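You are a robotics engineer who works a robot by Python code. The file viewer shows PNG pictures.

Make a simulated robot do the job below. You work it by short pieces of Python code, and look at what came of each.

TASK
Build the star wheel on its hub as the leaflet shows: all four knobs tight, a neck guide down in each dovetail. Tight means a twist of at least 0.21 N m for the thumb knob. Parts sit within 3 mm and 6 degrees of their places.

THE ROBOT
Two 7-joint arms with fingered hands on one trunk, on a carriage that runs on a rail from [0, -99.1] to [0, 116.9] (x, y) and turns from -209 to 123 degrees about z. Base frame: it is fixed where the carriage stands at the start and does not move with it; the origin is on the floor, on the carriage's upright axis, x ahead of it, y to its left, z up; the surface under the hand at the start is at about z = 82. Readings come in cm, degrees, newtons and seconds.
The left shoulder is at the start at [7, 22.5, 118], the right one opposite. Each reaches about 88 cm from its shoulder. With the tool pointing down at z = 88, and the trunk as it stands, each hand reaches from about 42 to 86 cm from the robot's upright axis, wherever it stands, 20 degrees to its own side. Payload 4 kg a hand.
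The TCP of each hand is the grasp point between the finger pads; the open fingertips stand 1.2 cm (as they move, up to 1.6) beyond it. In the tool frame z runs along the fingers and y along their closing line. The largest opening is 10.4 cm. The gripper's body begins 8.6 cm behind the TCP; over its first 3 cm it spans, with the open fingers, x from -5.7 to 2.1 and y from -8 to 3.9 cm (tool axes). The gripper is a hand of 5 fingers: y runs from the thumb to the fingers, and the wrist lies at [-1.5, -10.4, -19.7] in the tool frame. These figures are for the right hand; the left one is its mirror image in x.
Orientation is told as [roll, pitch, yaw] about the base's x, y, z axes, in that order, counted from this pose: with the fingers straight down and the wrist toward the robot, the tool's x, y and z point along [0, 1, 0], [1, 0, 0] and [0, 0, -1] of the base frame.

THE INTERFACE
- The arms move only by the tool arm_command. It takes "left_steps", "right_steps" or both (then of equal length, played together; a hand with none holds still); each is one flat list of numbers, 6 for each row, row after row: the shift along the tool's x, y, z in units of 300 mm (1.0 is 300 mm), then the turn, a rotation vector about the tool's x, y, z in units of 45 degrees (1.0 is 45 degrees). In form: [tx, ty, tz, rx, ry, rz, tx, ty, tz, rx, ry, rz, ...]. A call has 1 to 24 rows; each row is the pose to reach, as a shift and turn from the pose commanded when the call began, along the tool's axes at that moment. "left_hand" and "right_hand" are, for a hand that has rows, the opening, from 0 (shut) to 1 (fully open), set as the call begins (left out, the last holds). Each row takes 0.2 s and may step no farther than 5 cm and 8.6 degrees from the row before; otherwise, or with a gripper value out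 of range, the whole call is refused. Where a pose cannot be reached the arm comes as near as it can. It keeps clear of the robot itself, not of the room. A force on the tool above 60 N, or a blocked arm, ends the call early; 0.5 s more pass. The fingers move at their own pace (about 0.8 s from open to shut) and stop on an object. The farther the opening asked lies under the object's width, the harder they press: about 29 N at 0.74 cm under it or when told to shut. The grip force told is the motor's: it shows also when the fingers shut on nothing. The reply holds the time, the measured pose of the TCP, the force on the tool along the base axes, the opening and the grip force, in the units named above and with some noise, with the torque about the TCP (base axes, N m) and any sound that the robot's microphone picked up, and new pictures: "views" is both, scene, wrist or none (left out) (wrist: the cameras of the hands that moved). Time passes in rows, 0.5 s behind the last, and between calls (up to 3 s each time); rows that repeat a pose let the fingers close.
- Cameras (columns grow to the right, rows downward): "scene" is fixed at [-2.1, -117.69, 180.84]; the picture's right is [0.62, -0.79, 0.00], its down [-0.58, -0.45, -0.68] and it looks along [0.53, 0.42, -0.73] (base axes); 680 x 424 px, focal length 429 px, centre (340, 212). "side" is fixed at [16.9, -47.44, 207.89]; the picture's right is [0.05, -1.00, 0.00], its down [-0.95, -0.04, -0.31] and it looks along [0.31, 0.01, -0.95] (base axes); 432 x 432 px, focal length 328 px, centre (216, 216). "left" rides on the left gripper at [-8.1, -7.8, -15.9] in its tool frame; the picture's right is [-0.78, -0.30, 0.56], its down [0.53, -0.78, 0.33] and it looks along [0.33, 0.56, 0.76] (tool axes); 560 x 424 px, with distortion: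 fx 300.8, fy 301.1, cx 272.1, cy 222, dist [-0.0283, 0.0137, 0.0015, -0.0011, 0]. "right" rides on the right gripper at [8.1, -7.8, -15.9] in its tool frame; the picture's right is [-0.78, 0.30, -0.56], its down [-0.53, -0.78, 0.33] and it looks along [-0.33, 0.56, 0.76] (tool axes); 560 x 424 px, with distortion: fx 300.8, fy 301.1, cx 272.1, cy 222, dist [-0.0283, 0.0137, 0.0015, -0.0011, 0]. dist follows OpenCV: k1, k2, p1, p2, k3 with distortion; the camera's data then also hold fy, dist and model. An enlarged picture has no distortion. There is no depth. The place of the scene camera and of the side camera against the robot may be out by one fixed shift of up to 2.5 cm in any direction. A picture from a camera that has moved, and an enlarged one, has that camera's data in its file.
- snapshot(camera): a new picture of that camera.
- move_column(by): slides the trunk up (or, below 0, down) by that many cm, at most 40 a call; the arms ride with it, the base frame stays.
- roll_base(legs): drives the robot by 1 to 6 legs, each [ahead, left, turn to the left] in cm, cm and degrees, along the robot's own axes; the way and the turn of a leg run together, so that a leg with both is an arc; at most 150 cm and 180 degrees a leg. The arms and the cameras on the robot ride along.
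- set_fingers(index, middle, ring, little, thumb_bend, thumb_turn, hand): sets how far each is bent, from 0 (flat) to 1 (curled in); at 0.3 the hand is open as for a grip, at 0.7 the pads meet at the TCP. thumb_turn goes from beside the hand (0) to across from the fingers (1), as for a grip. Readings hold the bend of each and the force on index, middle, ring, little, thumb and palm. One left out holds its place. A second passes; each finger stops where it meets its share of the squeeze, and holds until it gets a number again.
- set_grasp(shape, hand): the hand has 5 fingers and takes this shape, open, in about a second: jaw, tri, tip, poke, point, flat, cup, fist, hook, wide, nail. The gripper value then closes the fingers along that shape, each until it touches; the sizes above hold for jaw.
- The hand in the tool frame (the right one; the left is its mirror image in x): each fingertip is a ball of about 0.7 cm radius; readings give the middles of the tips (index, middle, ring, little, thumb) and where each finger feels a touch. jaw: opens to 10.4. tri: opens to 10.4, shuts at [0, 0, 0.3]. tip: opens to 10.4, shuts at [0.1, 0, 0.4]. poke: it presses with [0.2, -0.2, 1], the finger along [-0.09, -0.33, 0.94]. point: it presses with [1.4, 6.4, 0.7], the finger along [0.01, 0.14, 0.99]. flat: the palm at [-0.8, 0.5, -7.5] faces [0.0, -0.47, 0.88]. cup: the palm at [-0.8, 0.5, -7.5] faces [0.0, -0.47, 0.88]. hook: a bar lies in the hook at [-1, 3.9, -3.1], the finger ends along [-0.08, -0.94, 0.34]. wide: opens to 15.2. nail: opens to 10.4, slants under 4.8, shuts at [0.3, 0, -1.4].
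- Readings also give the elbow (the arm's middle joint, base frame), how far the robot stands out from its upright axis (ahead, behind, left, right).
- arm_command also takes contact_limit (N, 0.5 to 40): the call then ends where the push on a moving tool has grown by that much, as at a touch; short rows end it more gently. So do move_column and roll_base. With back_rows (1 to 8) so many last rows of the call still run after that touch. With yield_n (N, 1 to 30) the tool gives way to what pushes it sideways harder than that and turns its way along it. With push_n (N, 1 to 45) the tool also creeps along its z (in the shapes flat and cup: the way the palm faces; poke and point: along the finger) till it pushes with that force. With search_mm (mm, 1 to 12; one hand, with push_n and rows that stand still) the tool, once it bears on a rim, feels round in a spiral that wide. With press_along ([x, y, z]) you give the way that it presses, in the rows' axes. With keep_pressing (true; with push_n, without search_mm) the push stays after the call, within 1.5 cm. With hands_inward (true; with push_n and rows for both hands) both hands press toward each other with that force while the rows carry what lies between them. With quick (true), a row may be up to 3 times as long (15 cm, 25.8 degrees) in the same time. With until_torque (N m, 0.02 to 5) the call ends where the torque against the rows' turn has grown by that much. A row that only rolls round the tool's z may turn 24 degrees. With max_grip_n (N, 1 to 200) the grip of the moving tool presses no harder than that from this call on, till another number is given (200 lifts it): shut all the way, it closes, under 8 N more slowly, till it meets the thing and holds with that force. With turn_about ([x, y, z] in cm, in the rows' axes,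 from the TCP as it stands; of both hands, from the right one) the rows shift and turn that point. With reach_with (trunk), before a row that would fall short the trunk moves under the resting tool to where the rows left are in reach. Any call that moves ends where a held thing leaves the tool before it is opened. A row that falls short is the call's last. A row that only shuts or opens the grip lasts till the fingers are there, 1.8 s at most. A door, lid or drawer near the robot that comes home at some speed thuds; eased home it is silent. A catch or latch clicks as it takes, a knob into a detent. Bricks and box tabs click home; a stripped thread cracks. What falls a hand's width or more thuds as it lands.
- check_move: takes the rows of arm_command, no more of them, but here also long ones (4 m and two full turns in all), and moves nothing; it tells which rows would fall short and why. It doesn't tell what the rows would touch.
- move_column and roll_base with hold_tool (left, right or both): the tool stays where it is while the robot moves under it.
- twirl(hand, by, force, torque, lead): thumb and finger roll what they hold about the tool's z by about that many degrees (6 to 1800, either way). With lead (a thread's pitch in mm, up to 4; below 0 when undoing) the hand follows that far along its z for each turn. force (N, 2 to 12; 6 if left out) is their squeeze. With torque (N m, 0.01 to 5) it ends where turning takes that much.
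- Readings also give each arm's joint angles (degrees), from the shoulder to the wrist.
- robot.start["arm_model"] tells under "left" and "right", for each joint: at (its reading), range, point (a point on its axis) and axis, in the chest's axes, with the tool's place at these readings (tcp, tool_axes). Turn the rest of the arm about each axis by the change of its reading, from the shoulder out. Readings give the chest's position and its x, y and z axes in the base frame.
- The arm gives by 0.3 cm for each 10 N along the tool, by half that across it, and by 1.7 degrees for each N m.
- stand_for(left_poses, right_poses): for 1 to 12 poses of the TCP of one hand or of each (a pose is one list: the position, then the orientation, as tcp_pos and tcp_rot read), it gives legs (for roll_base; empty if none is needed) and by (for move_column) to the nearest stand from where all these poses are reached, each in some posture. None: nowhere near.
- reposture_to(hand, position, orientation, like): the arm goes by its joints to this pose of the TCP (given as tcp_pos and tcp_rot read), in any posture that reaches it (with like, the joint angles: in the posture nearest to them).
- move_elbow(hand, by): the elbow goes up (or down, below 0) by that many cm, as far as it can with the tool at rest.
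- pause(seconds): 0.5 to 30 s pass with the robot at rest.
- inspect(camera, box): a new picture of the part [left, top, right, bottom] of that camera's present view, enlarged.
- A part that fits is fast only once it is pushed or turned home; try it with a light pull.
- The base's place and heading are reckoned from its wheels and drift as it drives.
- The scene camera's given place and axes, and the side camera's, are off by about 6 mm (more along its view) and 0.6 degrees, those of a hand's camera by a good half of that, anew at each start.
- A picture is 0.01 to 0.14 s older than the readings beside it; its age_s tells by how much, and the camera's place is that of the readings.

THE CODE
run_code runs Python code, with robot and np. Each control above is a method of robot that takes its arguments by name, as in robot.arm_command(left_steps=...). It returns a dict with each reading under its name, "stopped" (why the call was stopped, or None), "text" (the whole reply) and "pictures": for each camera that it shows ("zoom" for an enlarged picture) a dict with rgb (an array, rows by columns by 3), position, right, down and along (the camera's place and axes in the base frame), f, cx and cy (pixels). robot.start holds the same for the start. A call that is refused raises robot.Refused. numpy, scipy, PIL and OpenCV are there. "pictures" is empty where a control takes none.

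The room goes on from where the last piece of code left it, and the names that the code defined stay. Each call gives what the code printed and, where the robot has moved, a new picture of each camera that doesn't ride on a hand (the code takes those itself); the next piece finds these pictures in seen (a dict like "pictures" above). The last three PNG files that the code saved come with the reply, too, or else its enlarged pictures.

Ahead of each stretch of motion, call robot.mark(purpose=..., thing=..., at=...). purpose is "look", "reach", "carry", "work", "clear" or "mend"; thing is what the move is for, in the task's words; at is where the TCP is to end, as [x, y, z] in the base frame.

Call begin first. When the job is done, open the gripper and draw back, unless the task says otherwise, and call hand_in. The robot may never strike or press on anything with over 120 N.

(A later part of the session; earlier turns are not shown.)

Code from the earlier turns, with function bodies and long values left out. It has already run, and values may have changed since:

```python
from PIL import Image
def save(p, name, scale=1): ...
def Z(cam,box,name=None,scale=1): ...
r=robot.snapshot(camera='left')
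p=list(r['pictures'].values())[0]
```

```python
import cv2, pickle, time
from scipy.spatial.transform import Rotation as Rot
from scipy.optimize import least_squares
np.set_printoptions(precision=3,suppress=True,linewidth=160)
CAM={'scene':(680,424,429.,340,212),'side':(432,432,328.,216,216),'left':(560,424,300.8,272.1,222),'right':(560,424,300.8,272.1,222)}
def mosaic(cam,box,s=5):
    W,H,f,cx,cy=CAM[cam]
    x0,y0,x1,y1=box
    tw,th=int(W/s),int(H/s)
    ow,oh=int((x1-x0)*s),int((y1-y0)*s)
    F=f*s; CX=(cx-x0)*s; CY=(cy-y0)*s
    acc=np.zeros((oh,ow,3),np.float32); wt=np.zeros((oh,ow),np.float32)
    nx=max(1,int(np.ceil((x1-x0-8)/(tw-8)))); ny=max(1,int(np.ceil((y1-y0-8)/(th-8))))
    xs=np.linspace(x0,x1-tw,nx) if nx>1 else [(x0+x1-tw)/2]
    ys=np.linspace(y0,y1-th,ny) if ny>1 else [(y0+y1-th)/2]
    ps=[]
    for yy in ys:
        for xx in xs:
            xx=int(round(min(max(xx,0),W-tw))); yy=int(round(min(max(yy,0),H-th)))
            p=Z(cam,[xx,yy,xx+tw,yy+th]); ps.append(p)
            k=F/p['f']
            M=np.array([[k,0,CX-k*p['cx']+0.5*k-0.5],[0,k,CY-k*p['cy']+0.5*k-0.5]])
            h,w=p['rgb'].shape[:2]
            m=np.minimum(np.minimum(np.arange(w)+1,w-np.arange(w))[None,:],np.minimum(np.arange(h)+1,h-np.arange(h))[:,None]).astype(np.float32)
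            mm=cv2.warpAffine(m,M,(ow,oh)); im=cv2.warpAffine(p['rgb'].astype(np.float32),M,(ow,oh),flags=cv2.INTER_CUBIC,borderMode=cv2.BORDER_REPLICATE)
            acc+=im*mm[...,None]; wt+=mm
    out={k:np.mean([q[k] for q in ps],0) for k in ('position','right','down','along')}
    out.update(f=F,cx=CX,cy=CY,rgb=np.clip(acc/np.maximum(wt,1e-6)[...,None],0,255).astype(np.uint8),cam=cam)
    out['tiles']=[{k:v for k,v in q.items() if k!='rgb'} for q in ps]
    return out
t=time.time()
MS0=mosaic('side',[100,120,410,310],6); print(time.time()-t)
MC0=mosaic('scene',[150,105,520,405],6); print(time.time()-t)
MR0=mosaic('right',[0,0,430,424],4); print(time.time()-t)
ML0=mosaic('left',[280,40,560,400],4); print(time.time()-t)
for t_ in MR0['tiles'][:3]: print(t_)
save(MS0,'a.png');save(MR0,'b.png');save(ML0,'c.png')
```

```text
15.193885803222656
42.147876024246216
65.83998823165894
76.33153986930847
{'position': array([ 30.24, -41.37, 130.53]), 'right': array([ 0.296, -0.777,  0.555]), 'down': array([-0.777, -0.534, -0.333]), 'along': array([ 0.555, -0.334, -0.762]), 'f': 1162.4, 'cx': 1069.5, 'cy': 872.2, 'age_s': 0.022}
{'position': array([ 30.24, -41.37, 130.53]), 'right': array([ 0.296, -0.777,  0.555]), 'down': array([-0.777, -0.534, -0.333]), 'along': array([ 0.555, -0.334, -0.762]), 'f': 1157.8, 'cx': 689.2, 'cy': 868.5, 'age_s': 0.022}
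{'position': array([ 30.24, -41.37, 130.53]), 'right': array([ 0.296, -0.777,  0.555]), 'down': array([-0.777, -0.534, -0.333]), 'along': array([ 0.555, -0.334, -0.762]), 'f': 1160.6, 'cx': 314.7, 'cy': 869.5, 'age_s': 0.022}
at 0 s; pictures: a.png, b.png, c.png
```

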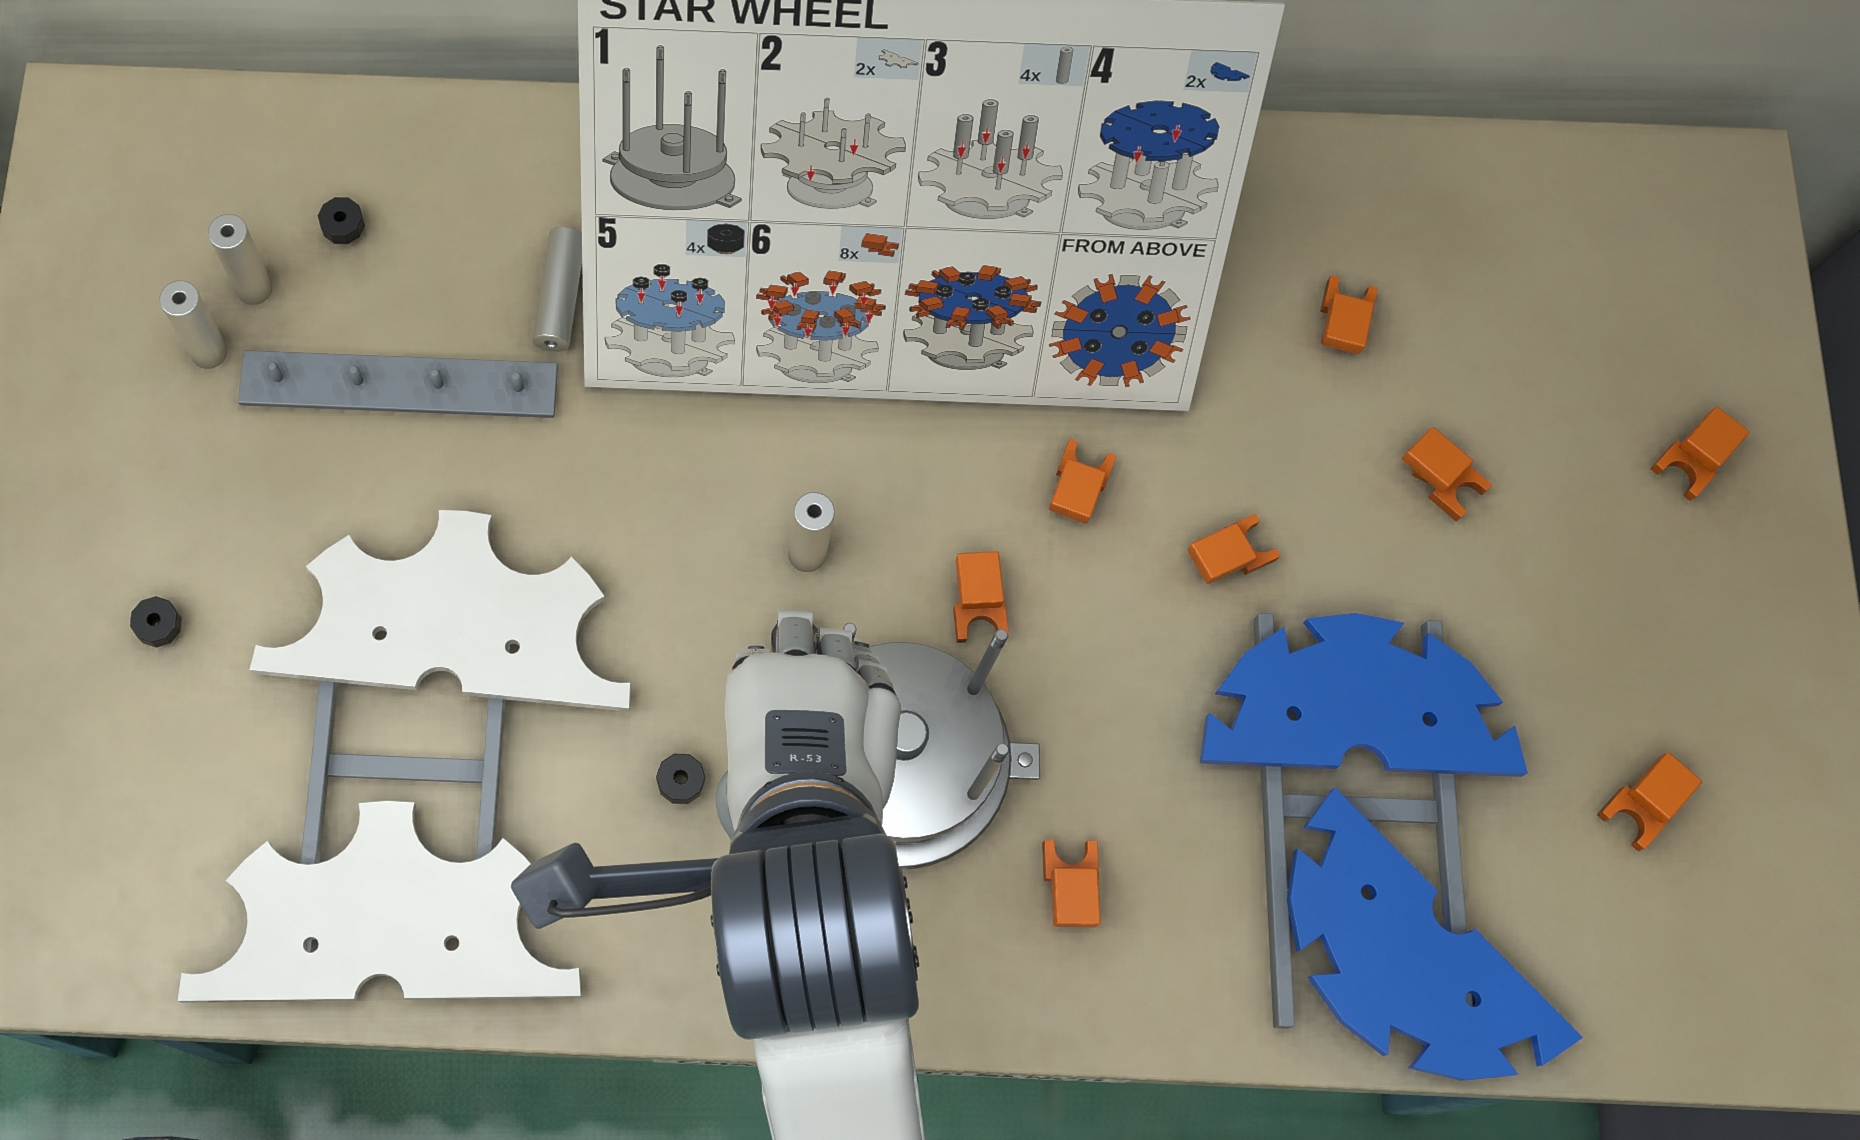

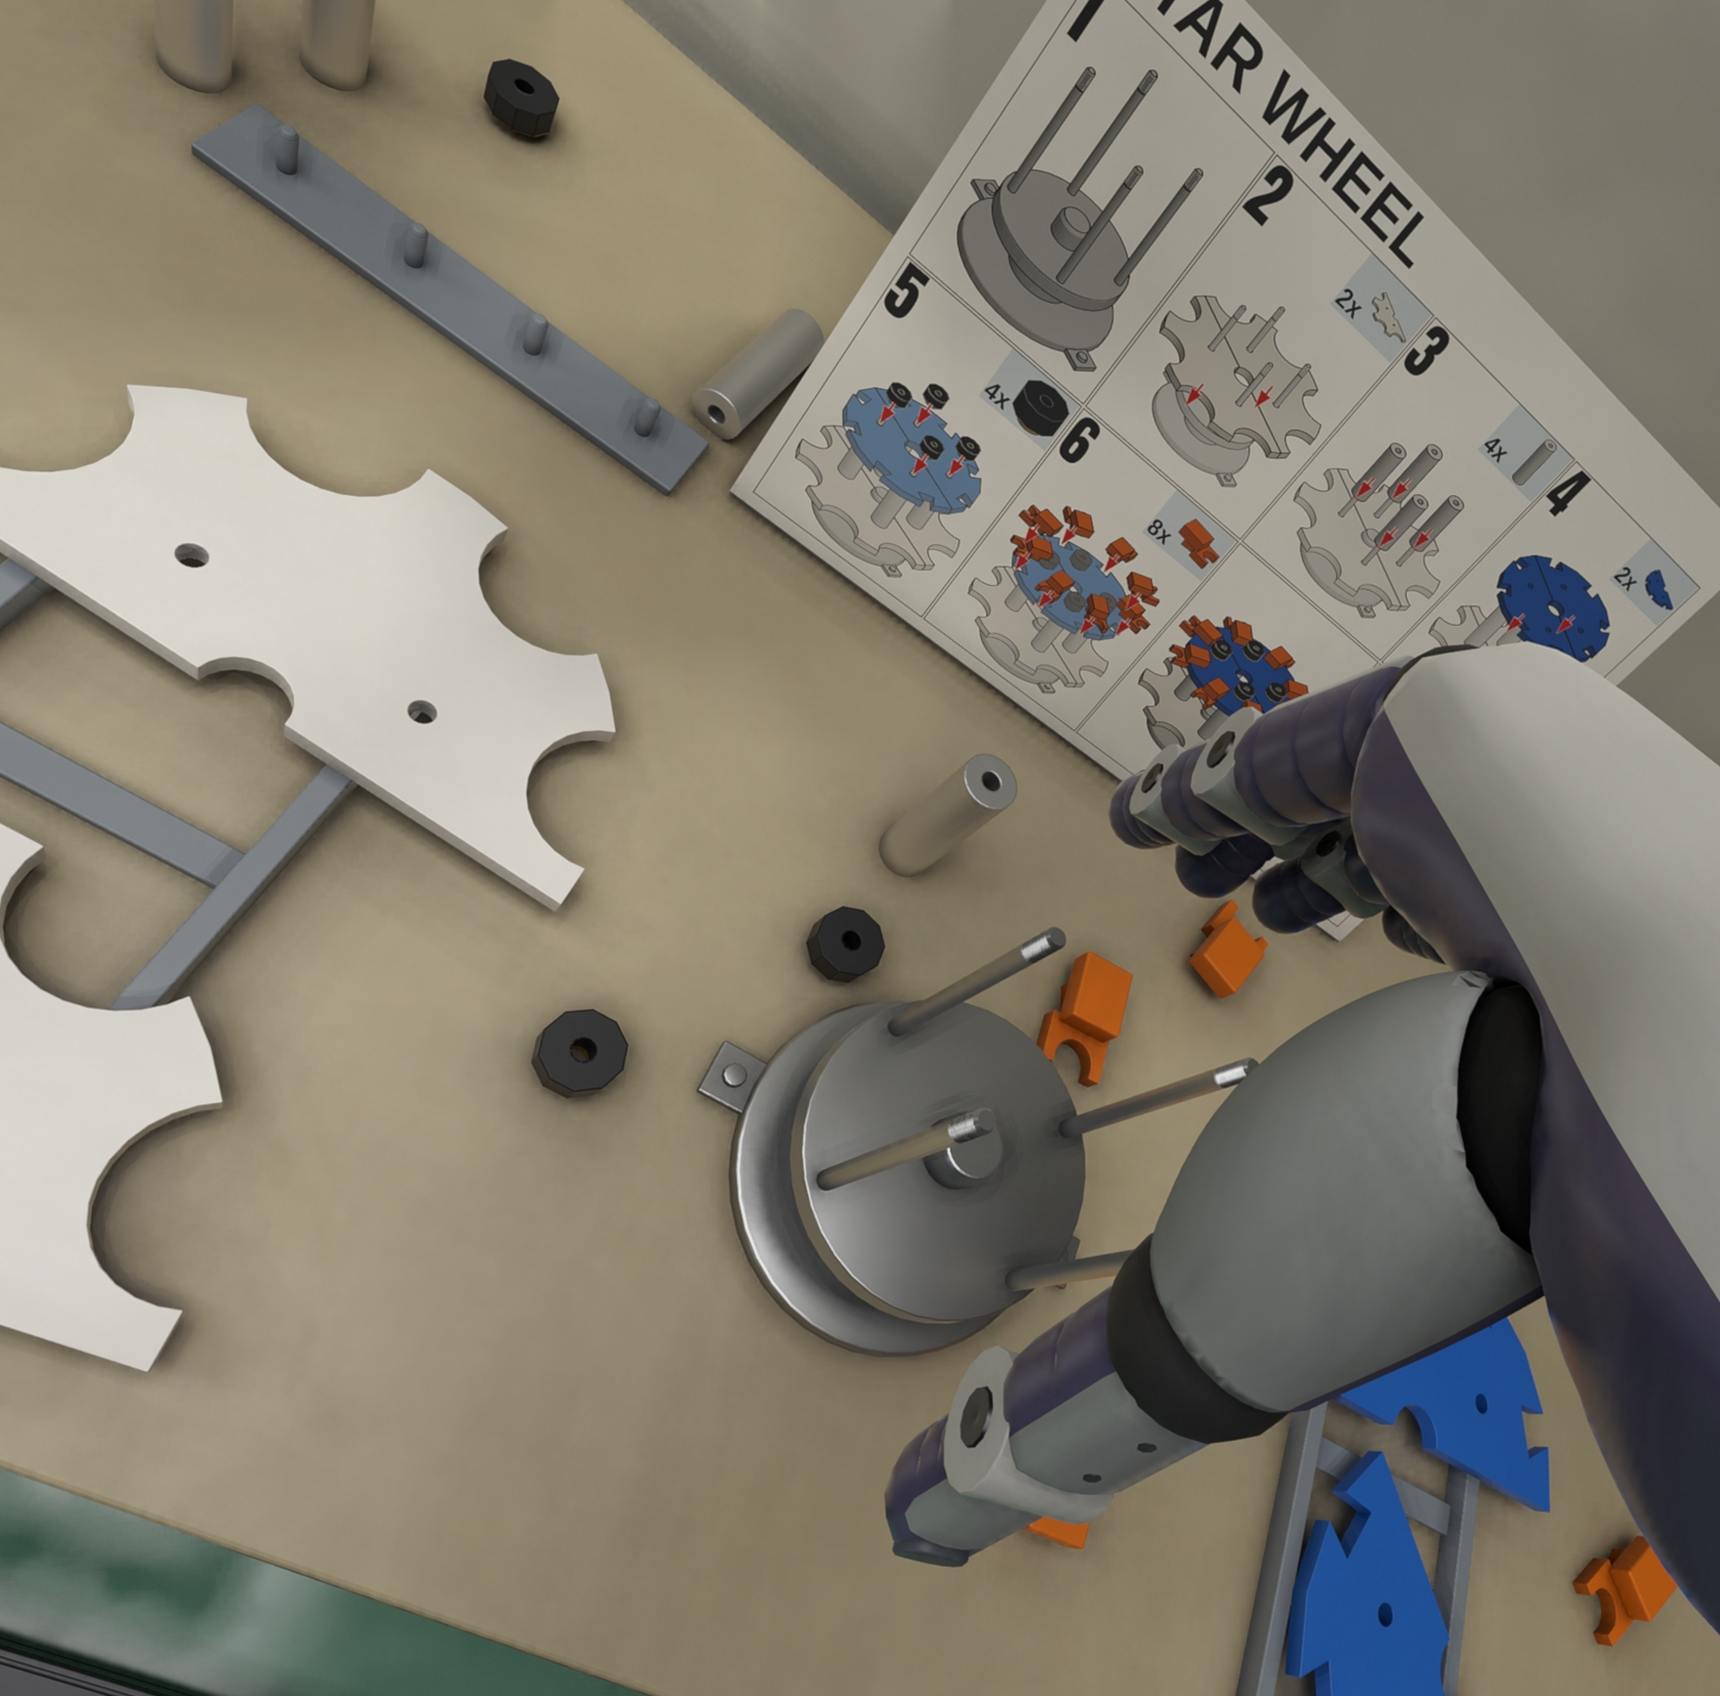

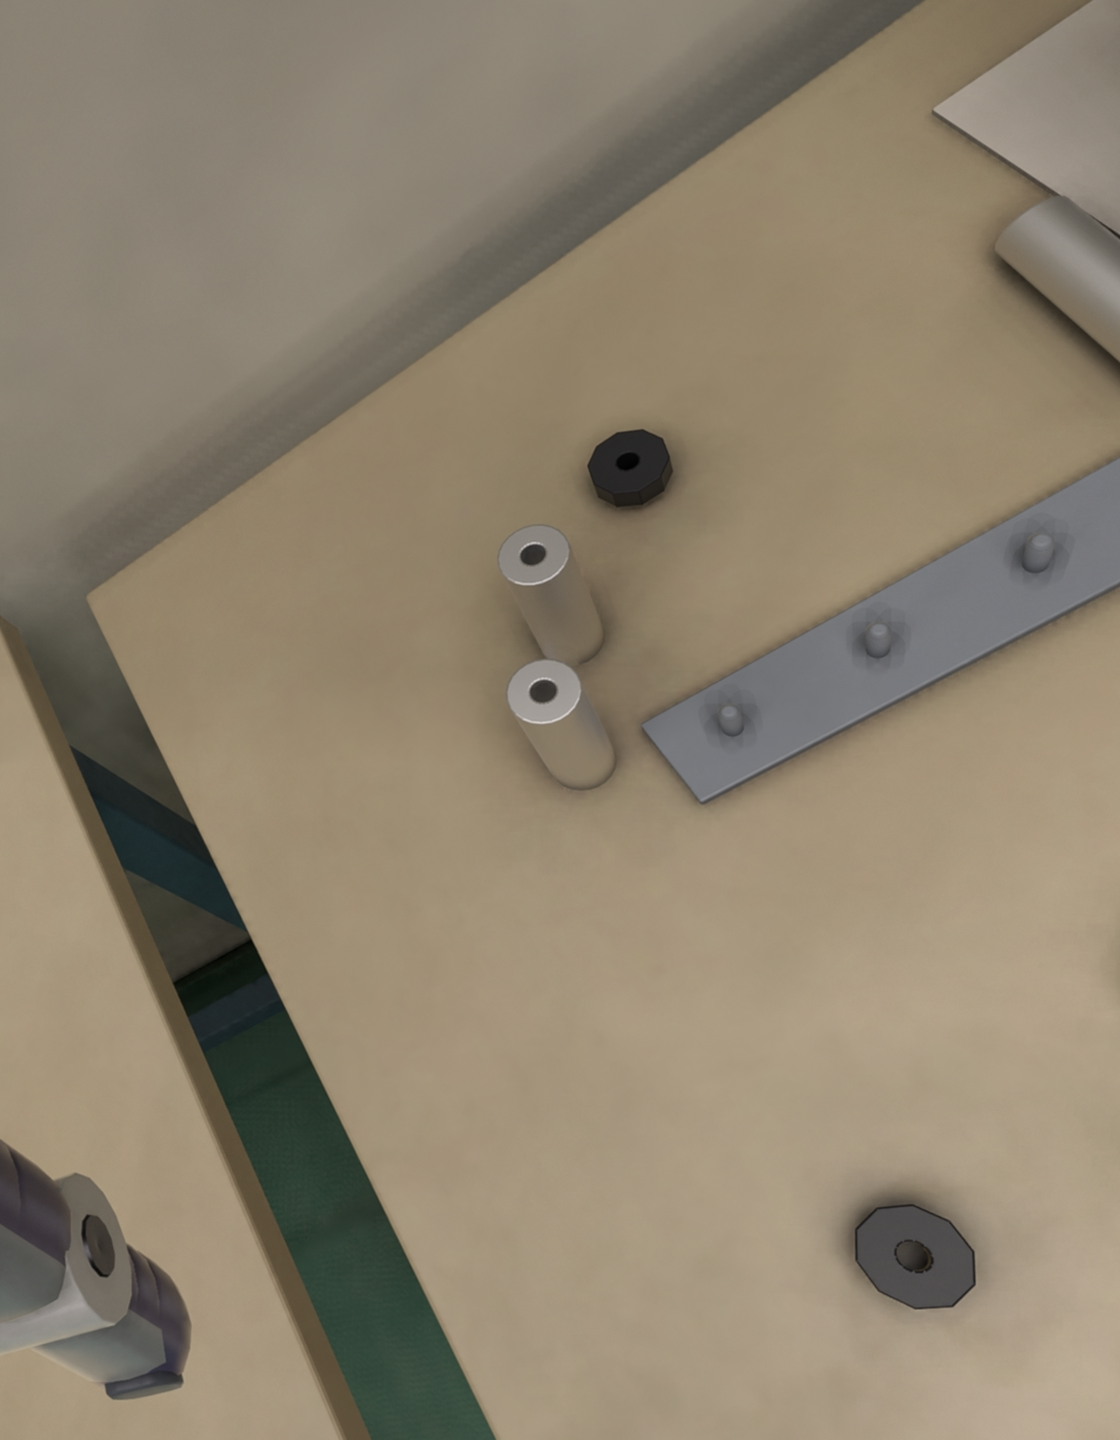

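```python
save(MC0,'a.png'); print(MC0['rgb'].shape)
print([m for m in dir(robot) if not m.startswith('_')])
```

```text
(1800, 2220, 3)
['Refused', 'start']
at 0 s; pictures: none, as the robot has not moved
```

```python
def crop(p,box,name,scale=1,marks=None,grid=0):
    x0,y0,x1,y1=[int(b) for b in box]
    im=Image.fromarray(p['rgb']).crop((x0,y0,x1,y1))
    if scale!=1: im=im.resize((int(im.width*scale),int(im.height*scale)),Image.BICUBIC)
    a=np.array(im)
    if marks is not None:
        for m in marks:
            u=(m[0]-x0)*scale-0.5; v=(m[1]-y0)*scale-0.5
            if -50<u<a.shape[1]+50 and -50<v<a.shape[0]+50: cv2.circle(a,(int(u*8),int(v*8)),12,(255,0,0),-1,cv2.LINE_AA,3)
    if name: Image.fromarray(a).save(name)
    return a
crop(MC0,[0,0,1200,1150],'a.png'); crop(MC0,[750,700,2220,1800],'b.png')
```

```text
at 0 s; pictures: a.png, b.png
```

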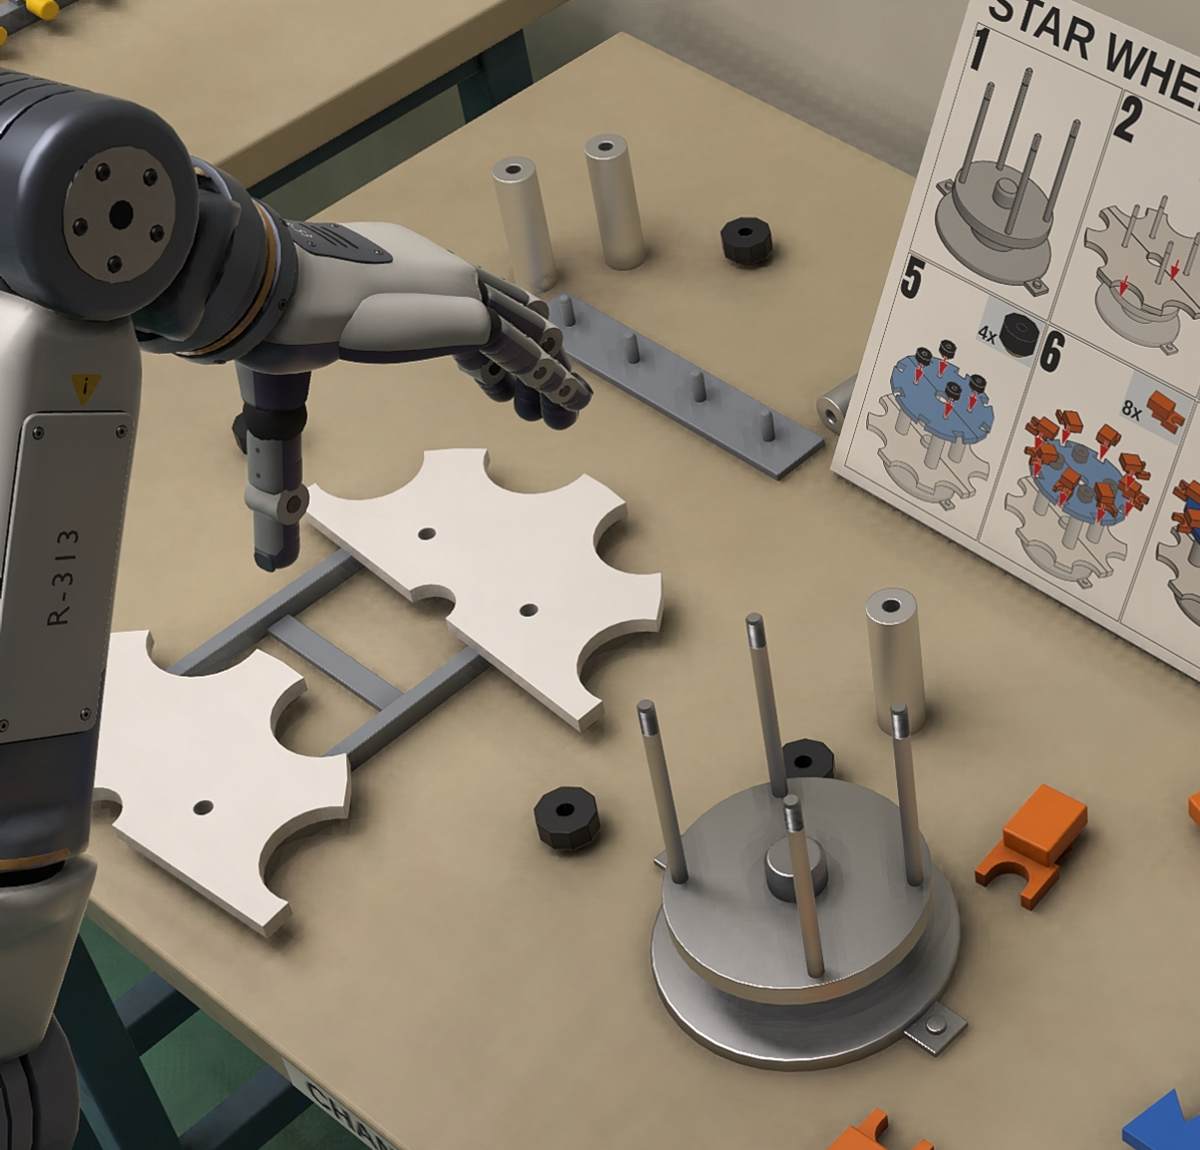

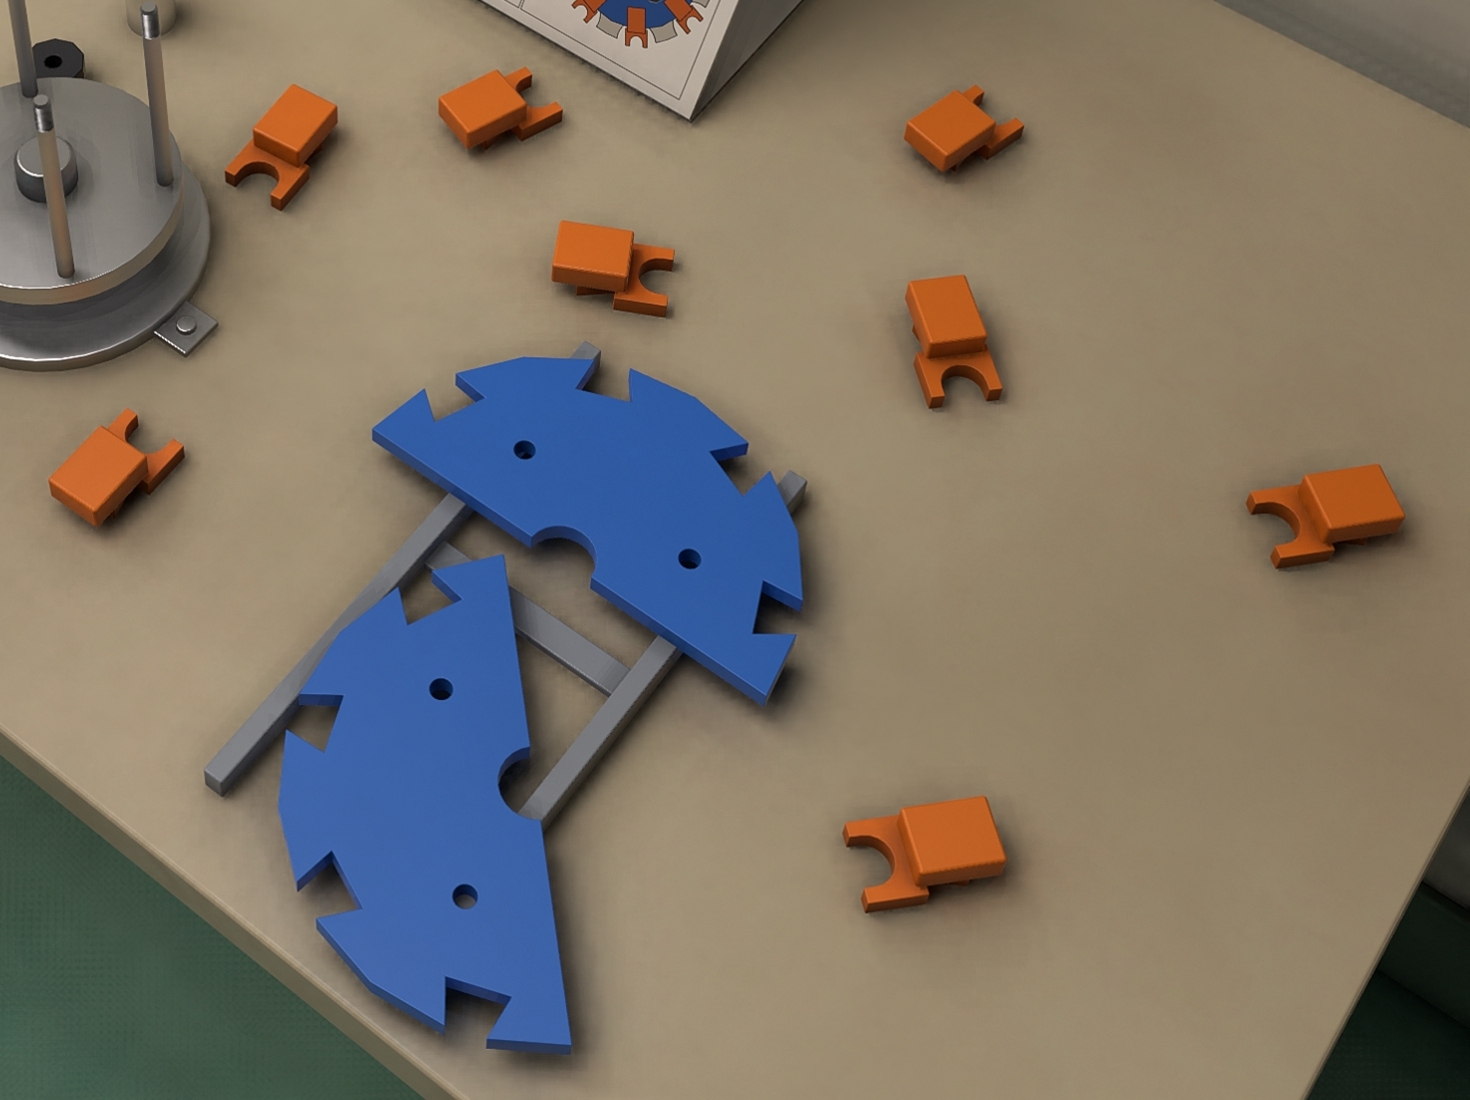

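```python
from scipy.ndimage import map_coordinates, gaussian_filter
def ell(p,u,v,rmin,rmax,sign=1,ret=False):
    g=p['rgb'].astype(np.float32).mean(2) if 'g' not in p else p['g']; p['g']=g
    for it in range(3):
        th=np.linspace(0,2*np.pi,72,endpoint=False); rr=np.arange(rmin,rmax,0.25)
        U=u+np.cos(th)[:,None]*rr; V=v+np.sin(th)[:,None]*rr
        s=map_coordinates(g,[V-0.5,U-0.5],order=1); d=np.gradient(gaussian_filter(s,(0.3,3)),axis=1)*sign
        k=d.argmax(1); P=np.c_[U[np.arange(72),k],V[np.arange(72),k]]
        def res(q):
            D=P-q[:2]; A=np.array([[q[2],q[3]],[q[3],q[4]]]); return (np.linalg.norm(D@A,axis=1)-1)/np.sqrt(abs(np.linalg.det(A)))
        r0=np.median(rr[k]); q=least_squares(res,[u,v,1/r0,0,1/r0],loss='cauchy',f_scale=0.4).x
        u,v=q[:2]
    if ret: return (u,v),1/np.linalg.eigvalsh([[q[2],q[3]],[q[3],q[4]]]),np.median(np.abs(res(q)))
    return (u,v)
obs={'S':{'W1l':(379.5,633),'W1r':(512.5,646.5),'W2l':(311,944.5),'W2r':(451.5,943),'B1l':(1294,713.5),'B1r':(1429.5,719),'B2l':(1368.5,892),'B2r':(1473,999),'S1':(814,511),'S2':(179,298),'S3':(227.5,231),'K1':(680.5,777),'K3':(339.5,216.5),'K4':(153.5,619.5)},
'C':{'W1l':(427,533.5),'W1r':(528.5,610),'W2r':(203,807),'B1l':(1274.5,1150),'B1r':(1439.5,1258.5),'B2l':(1191,1389),'B2r':(1215,1596.5),'S1':(891,605.5),'S2':(513.5,169.5),'S3':(605.5,146.5),'K1':(565,809.5),'K2':(803,761.5),'K3':(745.5,233)},
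'R':{'W1l':(191.5,555.5),'W1r':(422,712),'S1':(990,780.5),'K1':(583,1049.5),'K2':(851,940),'K3':(524,86.5),'B1r':(1481.5,1403.5),'B2l':(1385,1614.5)},
'L':{'S2':(543,691),'S3':(533,554),'K3':(627.5,461.5),'K4':(913.5,1256)}}
V0={'S':MS0,'C':MC0,'R':MR0,'L':ML0}
for c in obs:
    for k,(u,v) in obs[c].items():
        rm={'S':11,'C':15,'R':21,'L':24 if k=='K4' else 17}[c]
        e,ax,rs=ell(V0[c],u,v,3,rm,1,True); print(c,k,np.round(np.array(e)-(u,v),1),ax.round(1),round(rs,2))
        if np.linalg.norm(np.array(e)-(u,v))<2.5: obs[c][k]=e
```

```text
S W1l [0.1 0.2] [7.3 6.8] 0.09
S W1r [-0.2  0.2] [7.3 6.9] 0.07
S W2l [-0.2  0.4] [8.  7.5] 0.06
S W2r [0.  0.1] [7.7 7.5] 0.07
S B1l [ 0. -0.] [7.8 6.9] 0.07
S B1r [0.4 0.2] [7.9 6.8] 0.07
S B2l [0.2 0.3] [8.1 7.2] 0.06
S B2r [0.2 0. ] [8.5 7.4] 0.08
S S1 [0.3 0.3] [7.3 6.6] 0.09
S S2 [0.  0.2] [7.  5.9] 0.07
S S3 [-0.1  0.3] [6.8 5.8] 0.07
S K1 [0.3 0.3] [7.5 7.2] 0.13
S K3 [ 0.4 -0. ] [6.3 5.2] 0.06
S K4 [-0.  -0.3] [7.  6.1] 0.11
C W1l [-0.1  0.4] [9.  5.8] 0.06
C W1r [0.3 0.2] [9.2 6.2] 0.05
C W2r [0.4 0.7] [10.3  7. ] 0.07
C B1l [ 0.2 -0. ] [11.   9.3] 0.07
C B1r [0.2 0.5] [11.5  9.8] 0.06
C B2l [0.2 0.2] [11.7 10.9] 0.07
C B2r [0.2 0.2] [12.8 12.3] 0.06
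C S1 [0.1 0.6] [9.  6.2] 0.07
C S2 [-0.2  0.2] [7.5 4.1] 0.1
C S3 [0.1 0.3] [7.3 4. ] 0.08
C K1 [0.2 0.3] [9.2 6.4] 0.08
C K2 [0.2 0.3] [8.9 6.3] 0.08
C K3 [-0.1 -1.1] [6.9 4. ] 0.1
R W1l [ 0.4 -0.1] [17.5 11.6] 0.09
R W1r [ 0.4 -0.1] [14.9 11.3] 0.05
R S1 [1.  1.1] [10.7  7.7] 0.04
R K1 [0.5 0.9] [13.5 12.8] 0.16
R K2 [0.5 0.6] [10.4  8.8] 0.09
R K3 [0.4 0. ] [10.9  5.3] 0.09
R B1r [0.  0.4] [10.1  5.7] 0.09
R B2l [0.4 0.3] [12.2  7.1] 0.09
L S2 [0.3 0.5] [13.9 11.5] 0.07
L S3 [0.2 0.8] [13.2 10.1] 0.11
L K3 [ 0.3 -0.1] [11.9  8.4] 0.11
L K4 [0.4 0.5] [20.8 15.4] 0.14
at 0 s; pictures: none, as the robot has not moved
```

```python
def orth(R):
    U,_,Vt=np.linalg.svd(R); return U@Vt
CORR={c:np.zeros(6) for c in ('scene','side','left','right')}   # rotvec(cam frame), shift(cam frame)
EPO={0:np.zeros(3)}; EP=0   # world = T(epoch) * odometry
def epT(e):
    x,y,a=e; c,s=np.cos(a),np.sin(a); return np.array([[c,-s,0],[s,c,0],[0,0,1]]),np.array([x,y,0])
def campose(p,corr=None,epo=None):
    corr=corr or CORR; epo=epo or EPO
    if 'R' not in p: p['R']=orth(np.c_[p['right'],p['down'],p['along']])
    R=p['R']; c=corr[p['cam']]
    t=np.array(p['position'])+R@c[3:6]; R=R@Rot.from_rotvec(c[:3]).as_matrix()
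    if 'dp' in p: t=t+p['dp'][3:]; R=Rot.from_rotvec(p['dp'][:3]).as_matrix()@R
    if p['cam'] in('left','right'):
        A,b=epT(epo[p.get('ep',0)]); R=A@R; t=A@t+b
    return R,t
def proj(p,X,corr=None,epo=None):
    R,t=campose(p,corr,epo); Y=(np.asarray(X,float)-t)@R
    return Y[...,:2]/Y[...,2:]*p['f']+np.array([p['cx'],p['cy']])
def ray(p,u,v):
    R,t=campose(p); d=R@np.array([(u-p['cx'])/p['f'],(v-p['cy'])/p['f'],1]); return t,d/np.linalg.norm(d)
def onz(p,u,v,z):
    t,d=ray(p,u,v); return t+d*(z-t[2])/d[2]
def tri(*ob):
    A=np.zeros((3,3));b=np.zeros(3);rs=[]
    for p,uv in ob:
        t,d=ray(p,*uv); M=np.eye(3)-np.outer(d,d); A+=M; b+=M@t; rs.append((M,t))
    X=np.linalg.solve(A,b); return X,np.array([np.linalg.norm(M@(X-t)) for M,t in rs])
OB=[]
for c in obs:
    for k,uv in obs[c].items(): OB.append((V0[c],k,np.array(uv)))
PT={}
def BA(extra=None,verbose=True):
    names=sorted({k for _,k,_ in OB if sum(1 for o in OB if o[1]==k)>1})
    ob=[o for o in OB if o[1] in names]
    for k in names:
        if k not in PT: PT[k]=tri(*[(p,uv) for p,kk,uv in ob if kk==k])[0]
    cams=list(CORR); eps=[e for e in EPO if e!=0]
    hp=[]
    for p,_,_ in ob:
        if p['cam'] in('left','right') and not any(p is q for q in hp): hp.append(p)
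    x0=np.concatenate([CORR[c] for c in cams]+[EPO[e] for e in eps]+[p.get('dp',np.zeros(6)) for p in hp]+[PT[k] for k in names]+[np.zeros(3)])
    groups={}
    for p,k,uv in ob: groups.setdefault(id(p),(p,[],[])); groups[id(p)][1].append(names.index(k)); groups[id(p)][2].append(uv)
    def unpack(x):
        i=0
        for c in cams: CORR[c]=x[i:i+6].copy(); i+=6
        for e in eps: EPO[e]=x[i:i+3].copy(); i+=3
        for p in hp: p['dp']=x[i:i+6].copy(); i+=6
        X=x[i:i+3*len(names)].reshape(-1,3)
        for j,k in enumerate(names): PT[k]=X[j].copy()
        return X,x[-3:]
    def res(x):
        X,sh=unpack(x); r=[]
        for p,idx,uv in groups.values(): r.append(((proj(p,X[idx])-np.array(uv))/p.get('sig',0.4)).ravel())
        for c,p in(('scene',MC0),('side',MS0)):
            r.append(CORR[c][:3]/np.radians(0.5)); r.append((CORR[c][3:]-p['R'].T@sh)/[0.5,0.5,0.8])
        r.append(sh/1.3)
        for c in('left','right'): r.append(CORR[c][:3]/np.radians(0.3)); r.append(CORR[c][3:]/0.3)
        for e in eps: r.append(EPO[e]/[0.5,1.0,np.radians(0.7)])
        for p in hp: r.append(p['dp'][:3]/np.radians(0.05)); r.append(p['dp'][3:]/0.04)
        if extra: r.append(np.array(extra(PT)))
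        return np.concatenate(r)
    s=least_squares(res,x0,loss='soft_l1',f_scale=2.0,x_scale='jac'); X,sh=unpack(s.x)
    cov=np.linalg.pinv(s.jac.T@s.jac); sd=np.sqrt(np.diag(cov))[-3-3*len(names):-3].reshape(-1,3)
    if verbose:
        print('cost',s.cost,'shift',sh)
        for c in cams: print(c,np.degrees(CORR[c][:3]),CORR[c][3:])
        for e in eps: print('epoch',e,EPO[e][:2],np.degrees(EPO[e][2]))
        for j,k in enumerate(names): print(k,PT[k],sd[j].round(2),[ (p['cam'][:2],round(float(np.linalg.norm(proj(p,PT[k])-uv)),1)) for p,kk,uv in ob if kk==k])
def ex(P):
    return [(P['W1l'][2]-P['W1r'][2])/0.03,(P['W1l'][2]-P['W2r'][2])/0.03,(P['B1l'][2]-P['B1r'][2])/0.03,(P['S1'][2]-P['S2'][2])/0.03,(P['S1'][2]-P['S3'][2])/0.03,(P['K1'][2]-P['K2'][2])/0.03,(P['K1'][2]-P['K3'][2])/0.03,(P['K1'][2]-P['K4'][2])/0.03]
BA(ex)
```

```text
cost 4.234693988023264 shift [0.351 0.334 0.815]
scene [ 0.87   0.034 -0.139] [-0.048 -1.093 -1.291]
side [0.071 0.121 0.238] [-0.417 -0.647  0.155]
left [-0.098 -0.045  0.099] [0.066 0.138 0.065]
right [-0.06  -0.001 -0.083] [ 0.119 -0.052 -0.009]
B1l [ 50.344 -84.189  85.104] [0.3  0.46 0.43] [('si', 0.0), ('sc', 0.0)]
B1r [ 50.331 -92.888  85.103] [0.32 0.52 0.43] [('si', 0.0), ('sc', 0.1), ('ri', 0.0)]
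B2l [ 39.01  -88.227  85.123] [0.3  0.49 0.43] [('si', 0.0), ('sc', 0.1), ('ri', 0.1)]
B2r [ 32.701 -94.216  85.084] [0.31 0.53 0.44] [('si', 0.1), ('sc', 0.0)]
K1 [ 44.646 -44.986  84.691] [0.25 0.26 0.42] [('si', 0.2), ('sc', 0.3), ('ri', 0.1)]
K2 [ 54.241 -52.04   84.684] [0.27 0.29 0.42] [('sc', 0.1), ('ri', 0.1)]
K3 [ 83.697 -19.35   84.695] [0.42 0.29 0.42] [('si', 0.1), ('sc', 0.0), ('ri', 0.0), ('le', 0.0)]
K4 [ 53.742 -10.046  84.692] [0.27 0.29 0.42] [('si', 0.0), ('le', 0.0)]
S1 [ 60.662 -52.782  91.187] [0.29 0.3  0.38] [('si', 0.1), ('sc', 0.0), ('ri', 0.0)]
S2 [ 73.791 -10.855  91.188] [0.36 0.29 0.38] [('si', 0.1), ('sc', 0.0), ('le', 0.0)]
S3 [ 78.804 -13.455  91.183] [0.39 0.29 0.38] [('si', 0.0), ('sc', 0.1), ('le', 0.0)]
W1l [ 53.257 -25.011  85.173] [0.26 0.25 0.42] [('si', 0.1), ('sc', 0.1), ('ri', 0.0)]
W1r [ 52.71  -33.698  85.176] [0.26 0.25 0.42] [('si', 0.0), ('sc', 0.0), ('ri', 0.0)]
W2r [ 33.501 -31.281  85.175] [0.24 0.24 0.42] [('si', 0.0), ('sc', 0.0)]
at 0 s; pictures: none, as the robot has not moved
```

```python
def ortho(p,xr,yr,z,ppc=40,name=None,grid=1,polys=None):
    # top view: image right = -y, up = +x
    xs=np.arange(xr[1],xr[0],-1/ppc)-0.5/ppc; ys=np.arange(yr[1],yr[0],-1/ppc)-0.5/ppc
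    Yg,Xg=np.meshgrid(ys,xs); Zg=z(Xg,Yg) if callable(z) else np.full_like(Xg,z)
    uv=proj(p,np.stack([Xg,Yg,Zg],-1)).astype(np.float32)-0.5
    a=cv2.remap(p['rgb'],uv[...,0],uv[...,1],cv2.INTER_CUBIC)
    if grid:
        b=a.copy()
        for x in np.arange(np.ceil(xr[0]),xr[1],grid):
            v=int((xr[1]-x)*ppc); cv2.line(b,(0,v),(b.shape[1],v),(0,255,0),1)
        for y in np.arange(np.ceil(yr[0]),yr[1],grid):
            u=int((yr[1]-y)*ppc); cv2.line(b,(u,0),(u,b.shape[0]),(0,255,0),1)
        a=cv2.addWeighted(a,0.8,b,0.2,0)
        for x in np.arange(np.ceil(xr[0]),xr[1],grid): cv2.putText(a,'%g'%x,(2,int((xr[1]-x)*ppc)+4),0,0.4,(255,0,0),1)
        for y in np.arange(np.ceil(yr[0]),yr[1],grid): cv2.putText(a,'%g'%y,(int((yr[1]-y)*ppc)-12,12),0,0.4,(255,0,0),1)
    if polys:
        for P in polys:
            P=np.asarray(P); q=np.c_[(yr[1]-P[:,1])*ppc-0.5,(xr[1]-P[:,0])*ppc-0.5]
            cv2.polylines(a,[(q*8).astype(np.int32)],True,(255,0,255),1,cv2.LINE_AA,3)
    if name: Image.fromarray(a).save(name)
    return a
ortho(MS0,(47,65),(-43,-15),85.17,45,'a.png')
ortho(MS0,(26,60),(-103,-76),85.1,36,'b.png')
for n,o in dict(FL=[(MC0,(754,618)),(MS0,(849,628)),(MR0,(1056,938))],NL=[(MC0,(645,705)),(MR0,(983,1120))],FR=[(MC0,(898.5,708)),(MS0,(1001,635))],NR=[(MC0,(791,799.5)),(MS0,(1001.5,749))],
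  bolt=[(MC0,(936,1024)),(MS0,(1025,760))],leafL=[(MC0,(831,468)),(MS0,(585,386)),(MR0,(730,491))],leafR=[(MC0,(750+691,700+120)),(MS0,(1189,411))],
  tabc=[(MC0,(622,32)),(MS0,(28,63)),(ML0,(87,598))],sp=[(MS0,(551,343.5)),(MR0,(716,414)),(MC0,(831,414))],
  FLb=[(MC0,(779,792)),(MR0,(898,1027))],FRb=[(MC0,(915,880)),(MS0,(974,689)),(MR0,(1067,1128))],NRb=[(MC0,(816,972)),(MS0,(974,793)),(MR0,(1015,1279))],NLb=[(MC0,(680,877)),(MR0,(826,1180))],
  boss=[(MC0,(796,858)),(MS0,(906,733)),(MR0,(974,1150))]).items():
    print(n,*tri(*o))
print(np.linalg.norm(PT['W1l']-PT['W1r']),np.linalg.norm(PT['B1l']-PT['B1r']),np.linalg.norm(PT['B2l']-PT['B2r']))
a=crop(MR0,[640,260,900,520],None,3); b=crop(ML0,[860,100,1120,360],None,3)
Image.fromarray(np.hstack([a,b])).save('c.png')
```

```text
FL [ 50.429 -54.522  99.708] [0.006 0.033 0.039]
NL [ 43.693 -54.483  99.699] [0.013 0.013]
FR [ 50.406 -63.226  99.685] [0.001 0.001]
NR [ 43.695 -63.197  99.756] [0.005 0.005]
bolt [ 46.998 -67.166  83.384] [0.017 0.017]
leafL [ 72.082 -37.18   83.341] [0.046 0.004 0.048]
leafR [ 72.032 -78.732  83.184] [0.024 0.024]
tabc [96.395  5.204 82.621] [0.05  0.035 0.085]
sp [ 74.835 -34.692  84.131] [0.026 0.064 0.072]
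FLb [ 50.348 -54.563  87.843] [0.05 0.05]
FRb [ 50.395 -63.258  87.779] [0.038 0.025 0.04 ]
NRb [ 43.698 -63.251  87.764] [0.072 0.026 0.047]
NLb [ 43.674 -54.518  87.79 ] [0.002 0.002]
boss [ 46.984 -58.932  89.314] [0.073 0.068 0.079]
8.704543614596368 8.699586917814019 8.699186145247179
at 0 s; pictures: a.png, b.png, c.png
```

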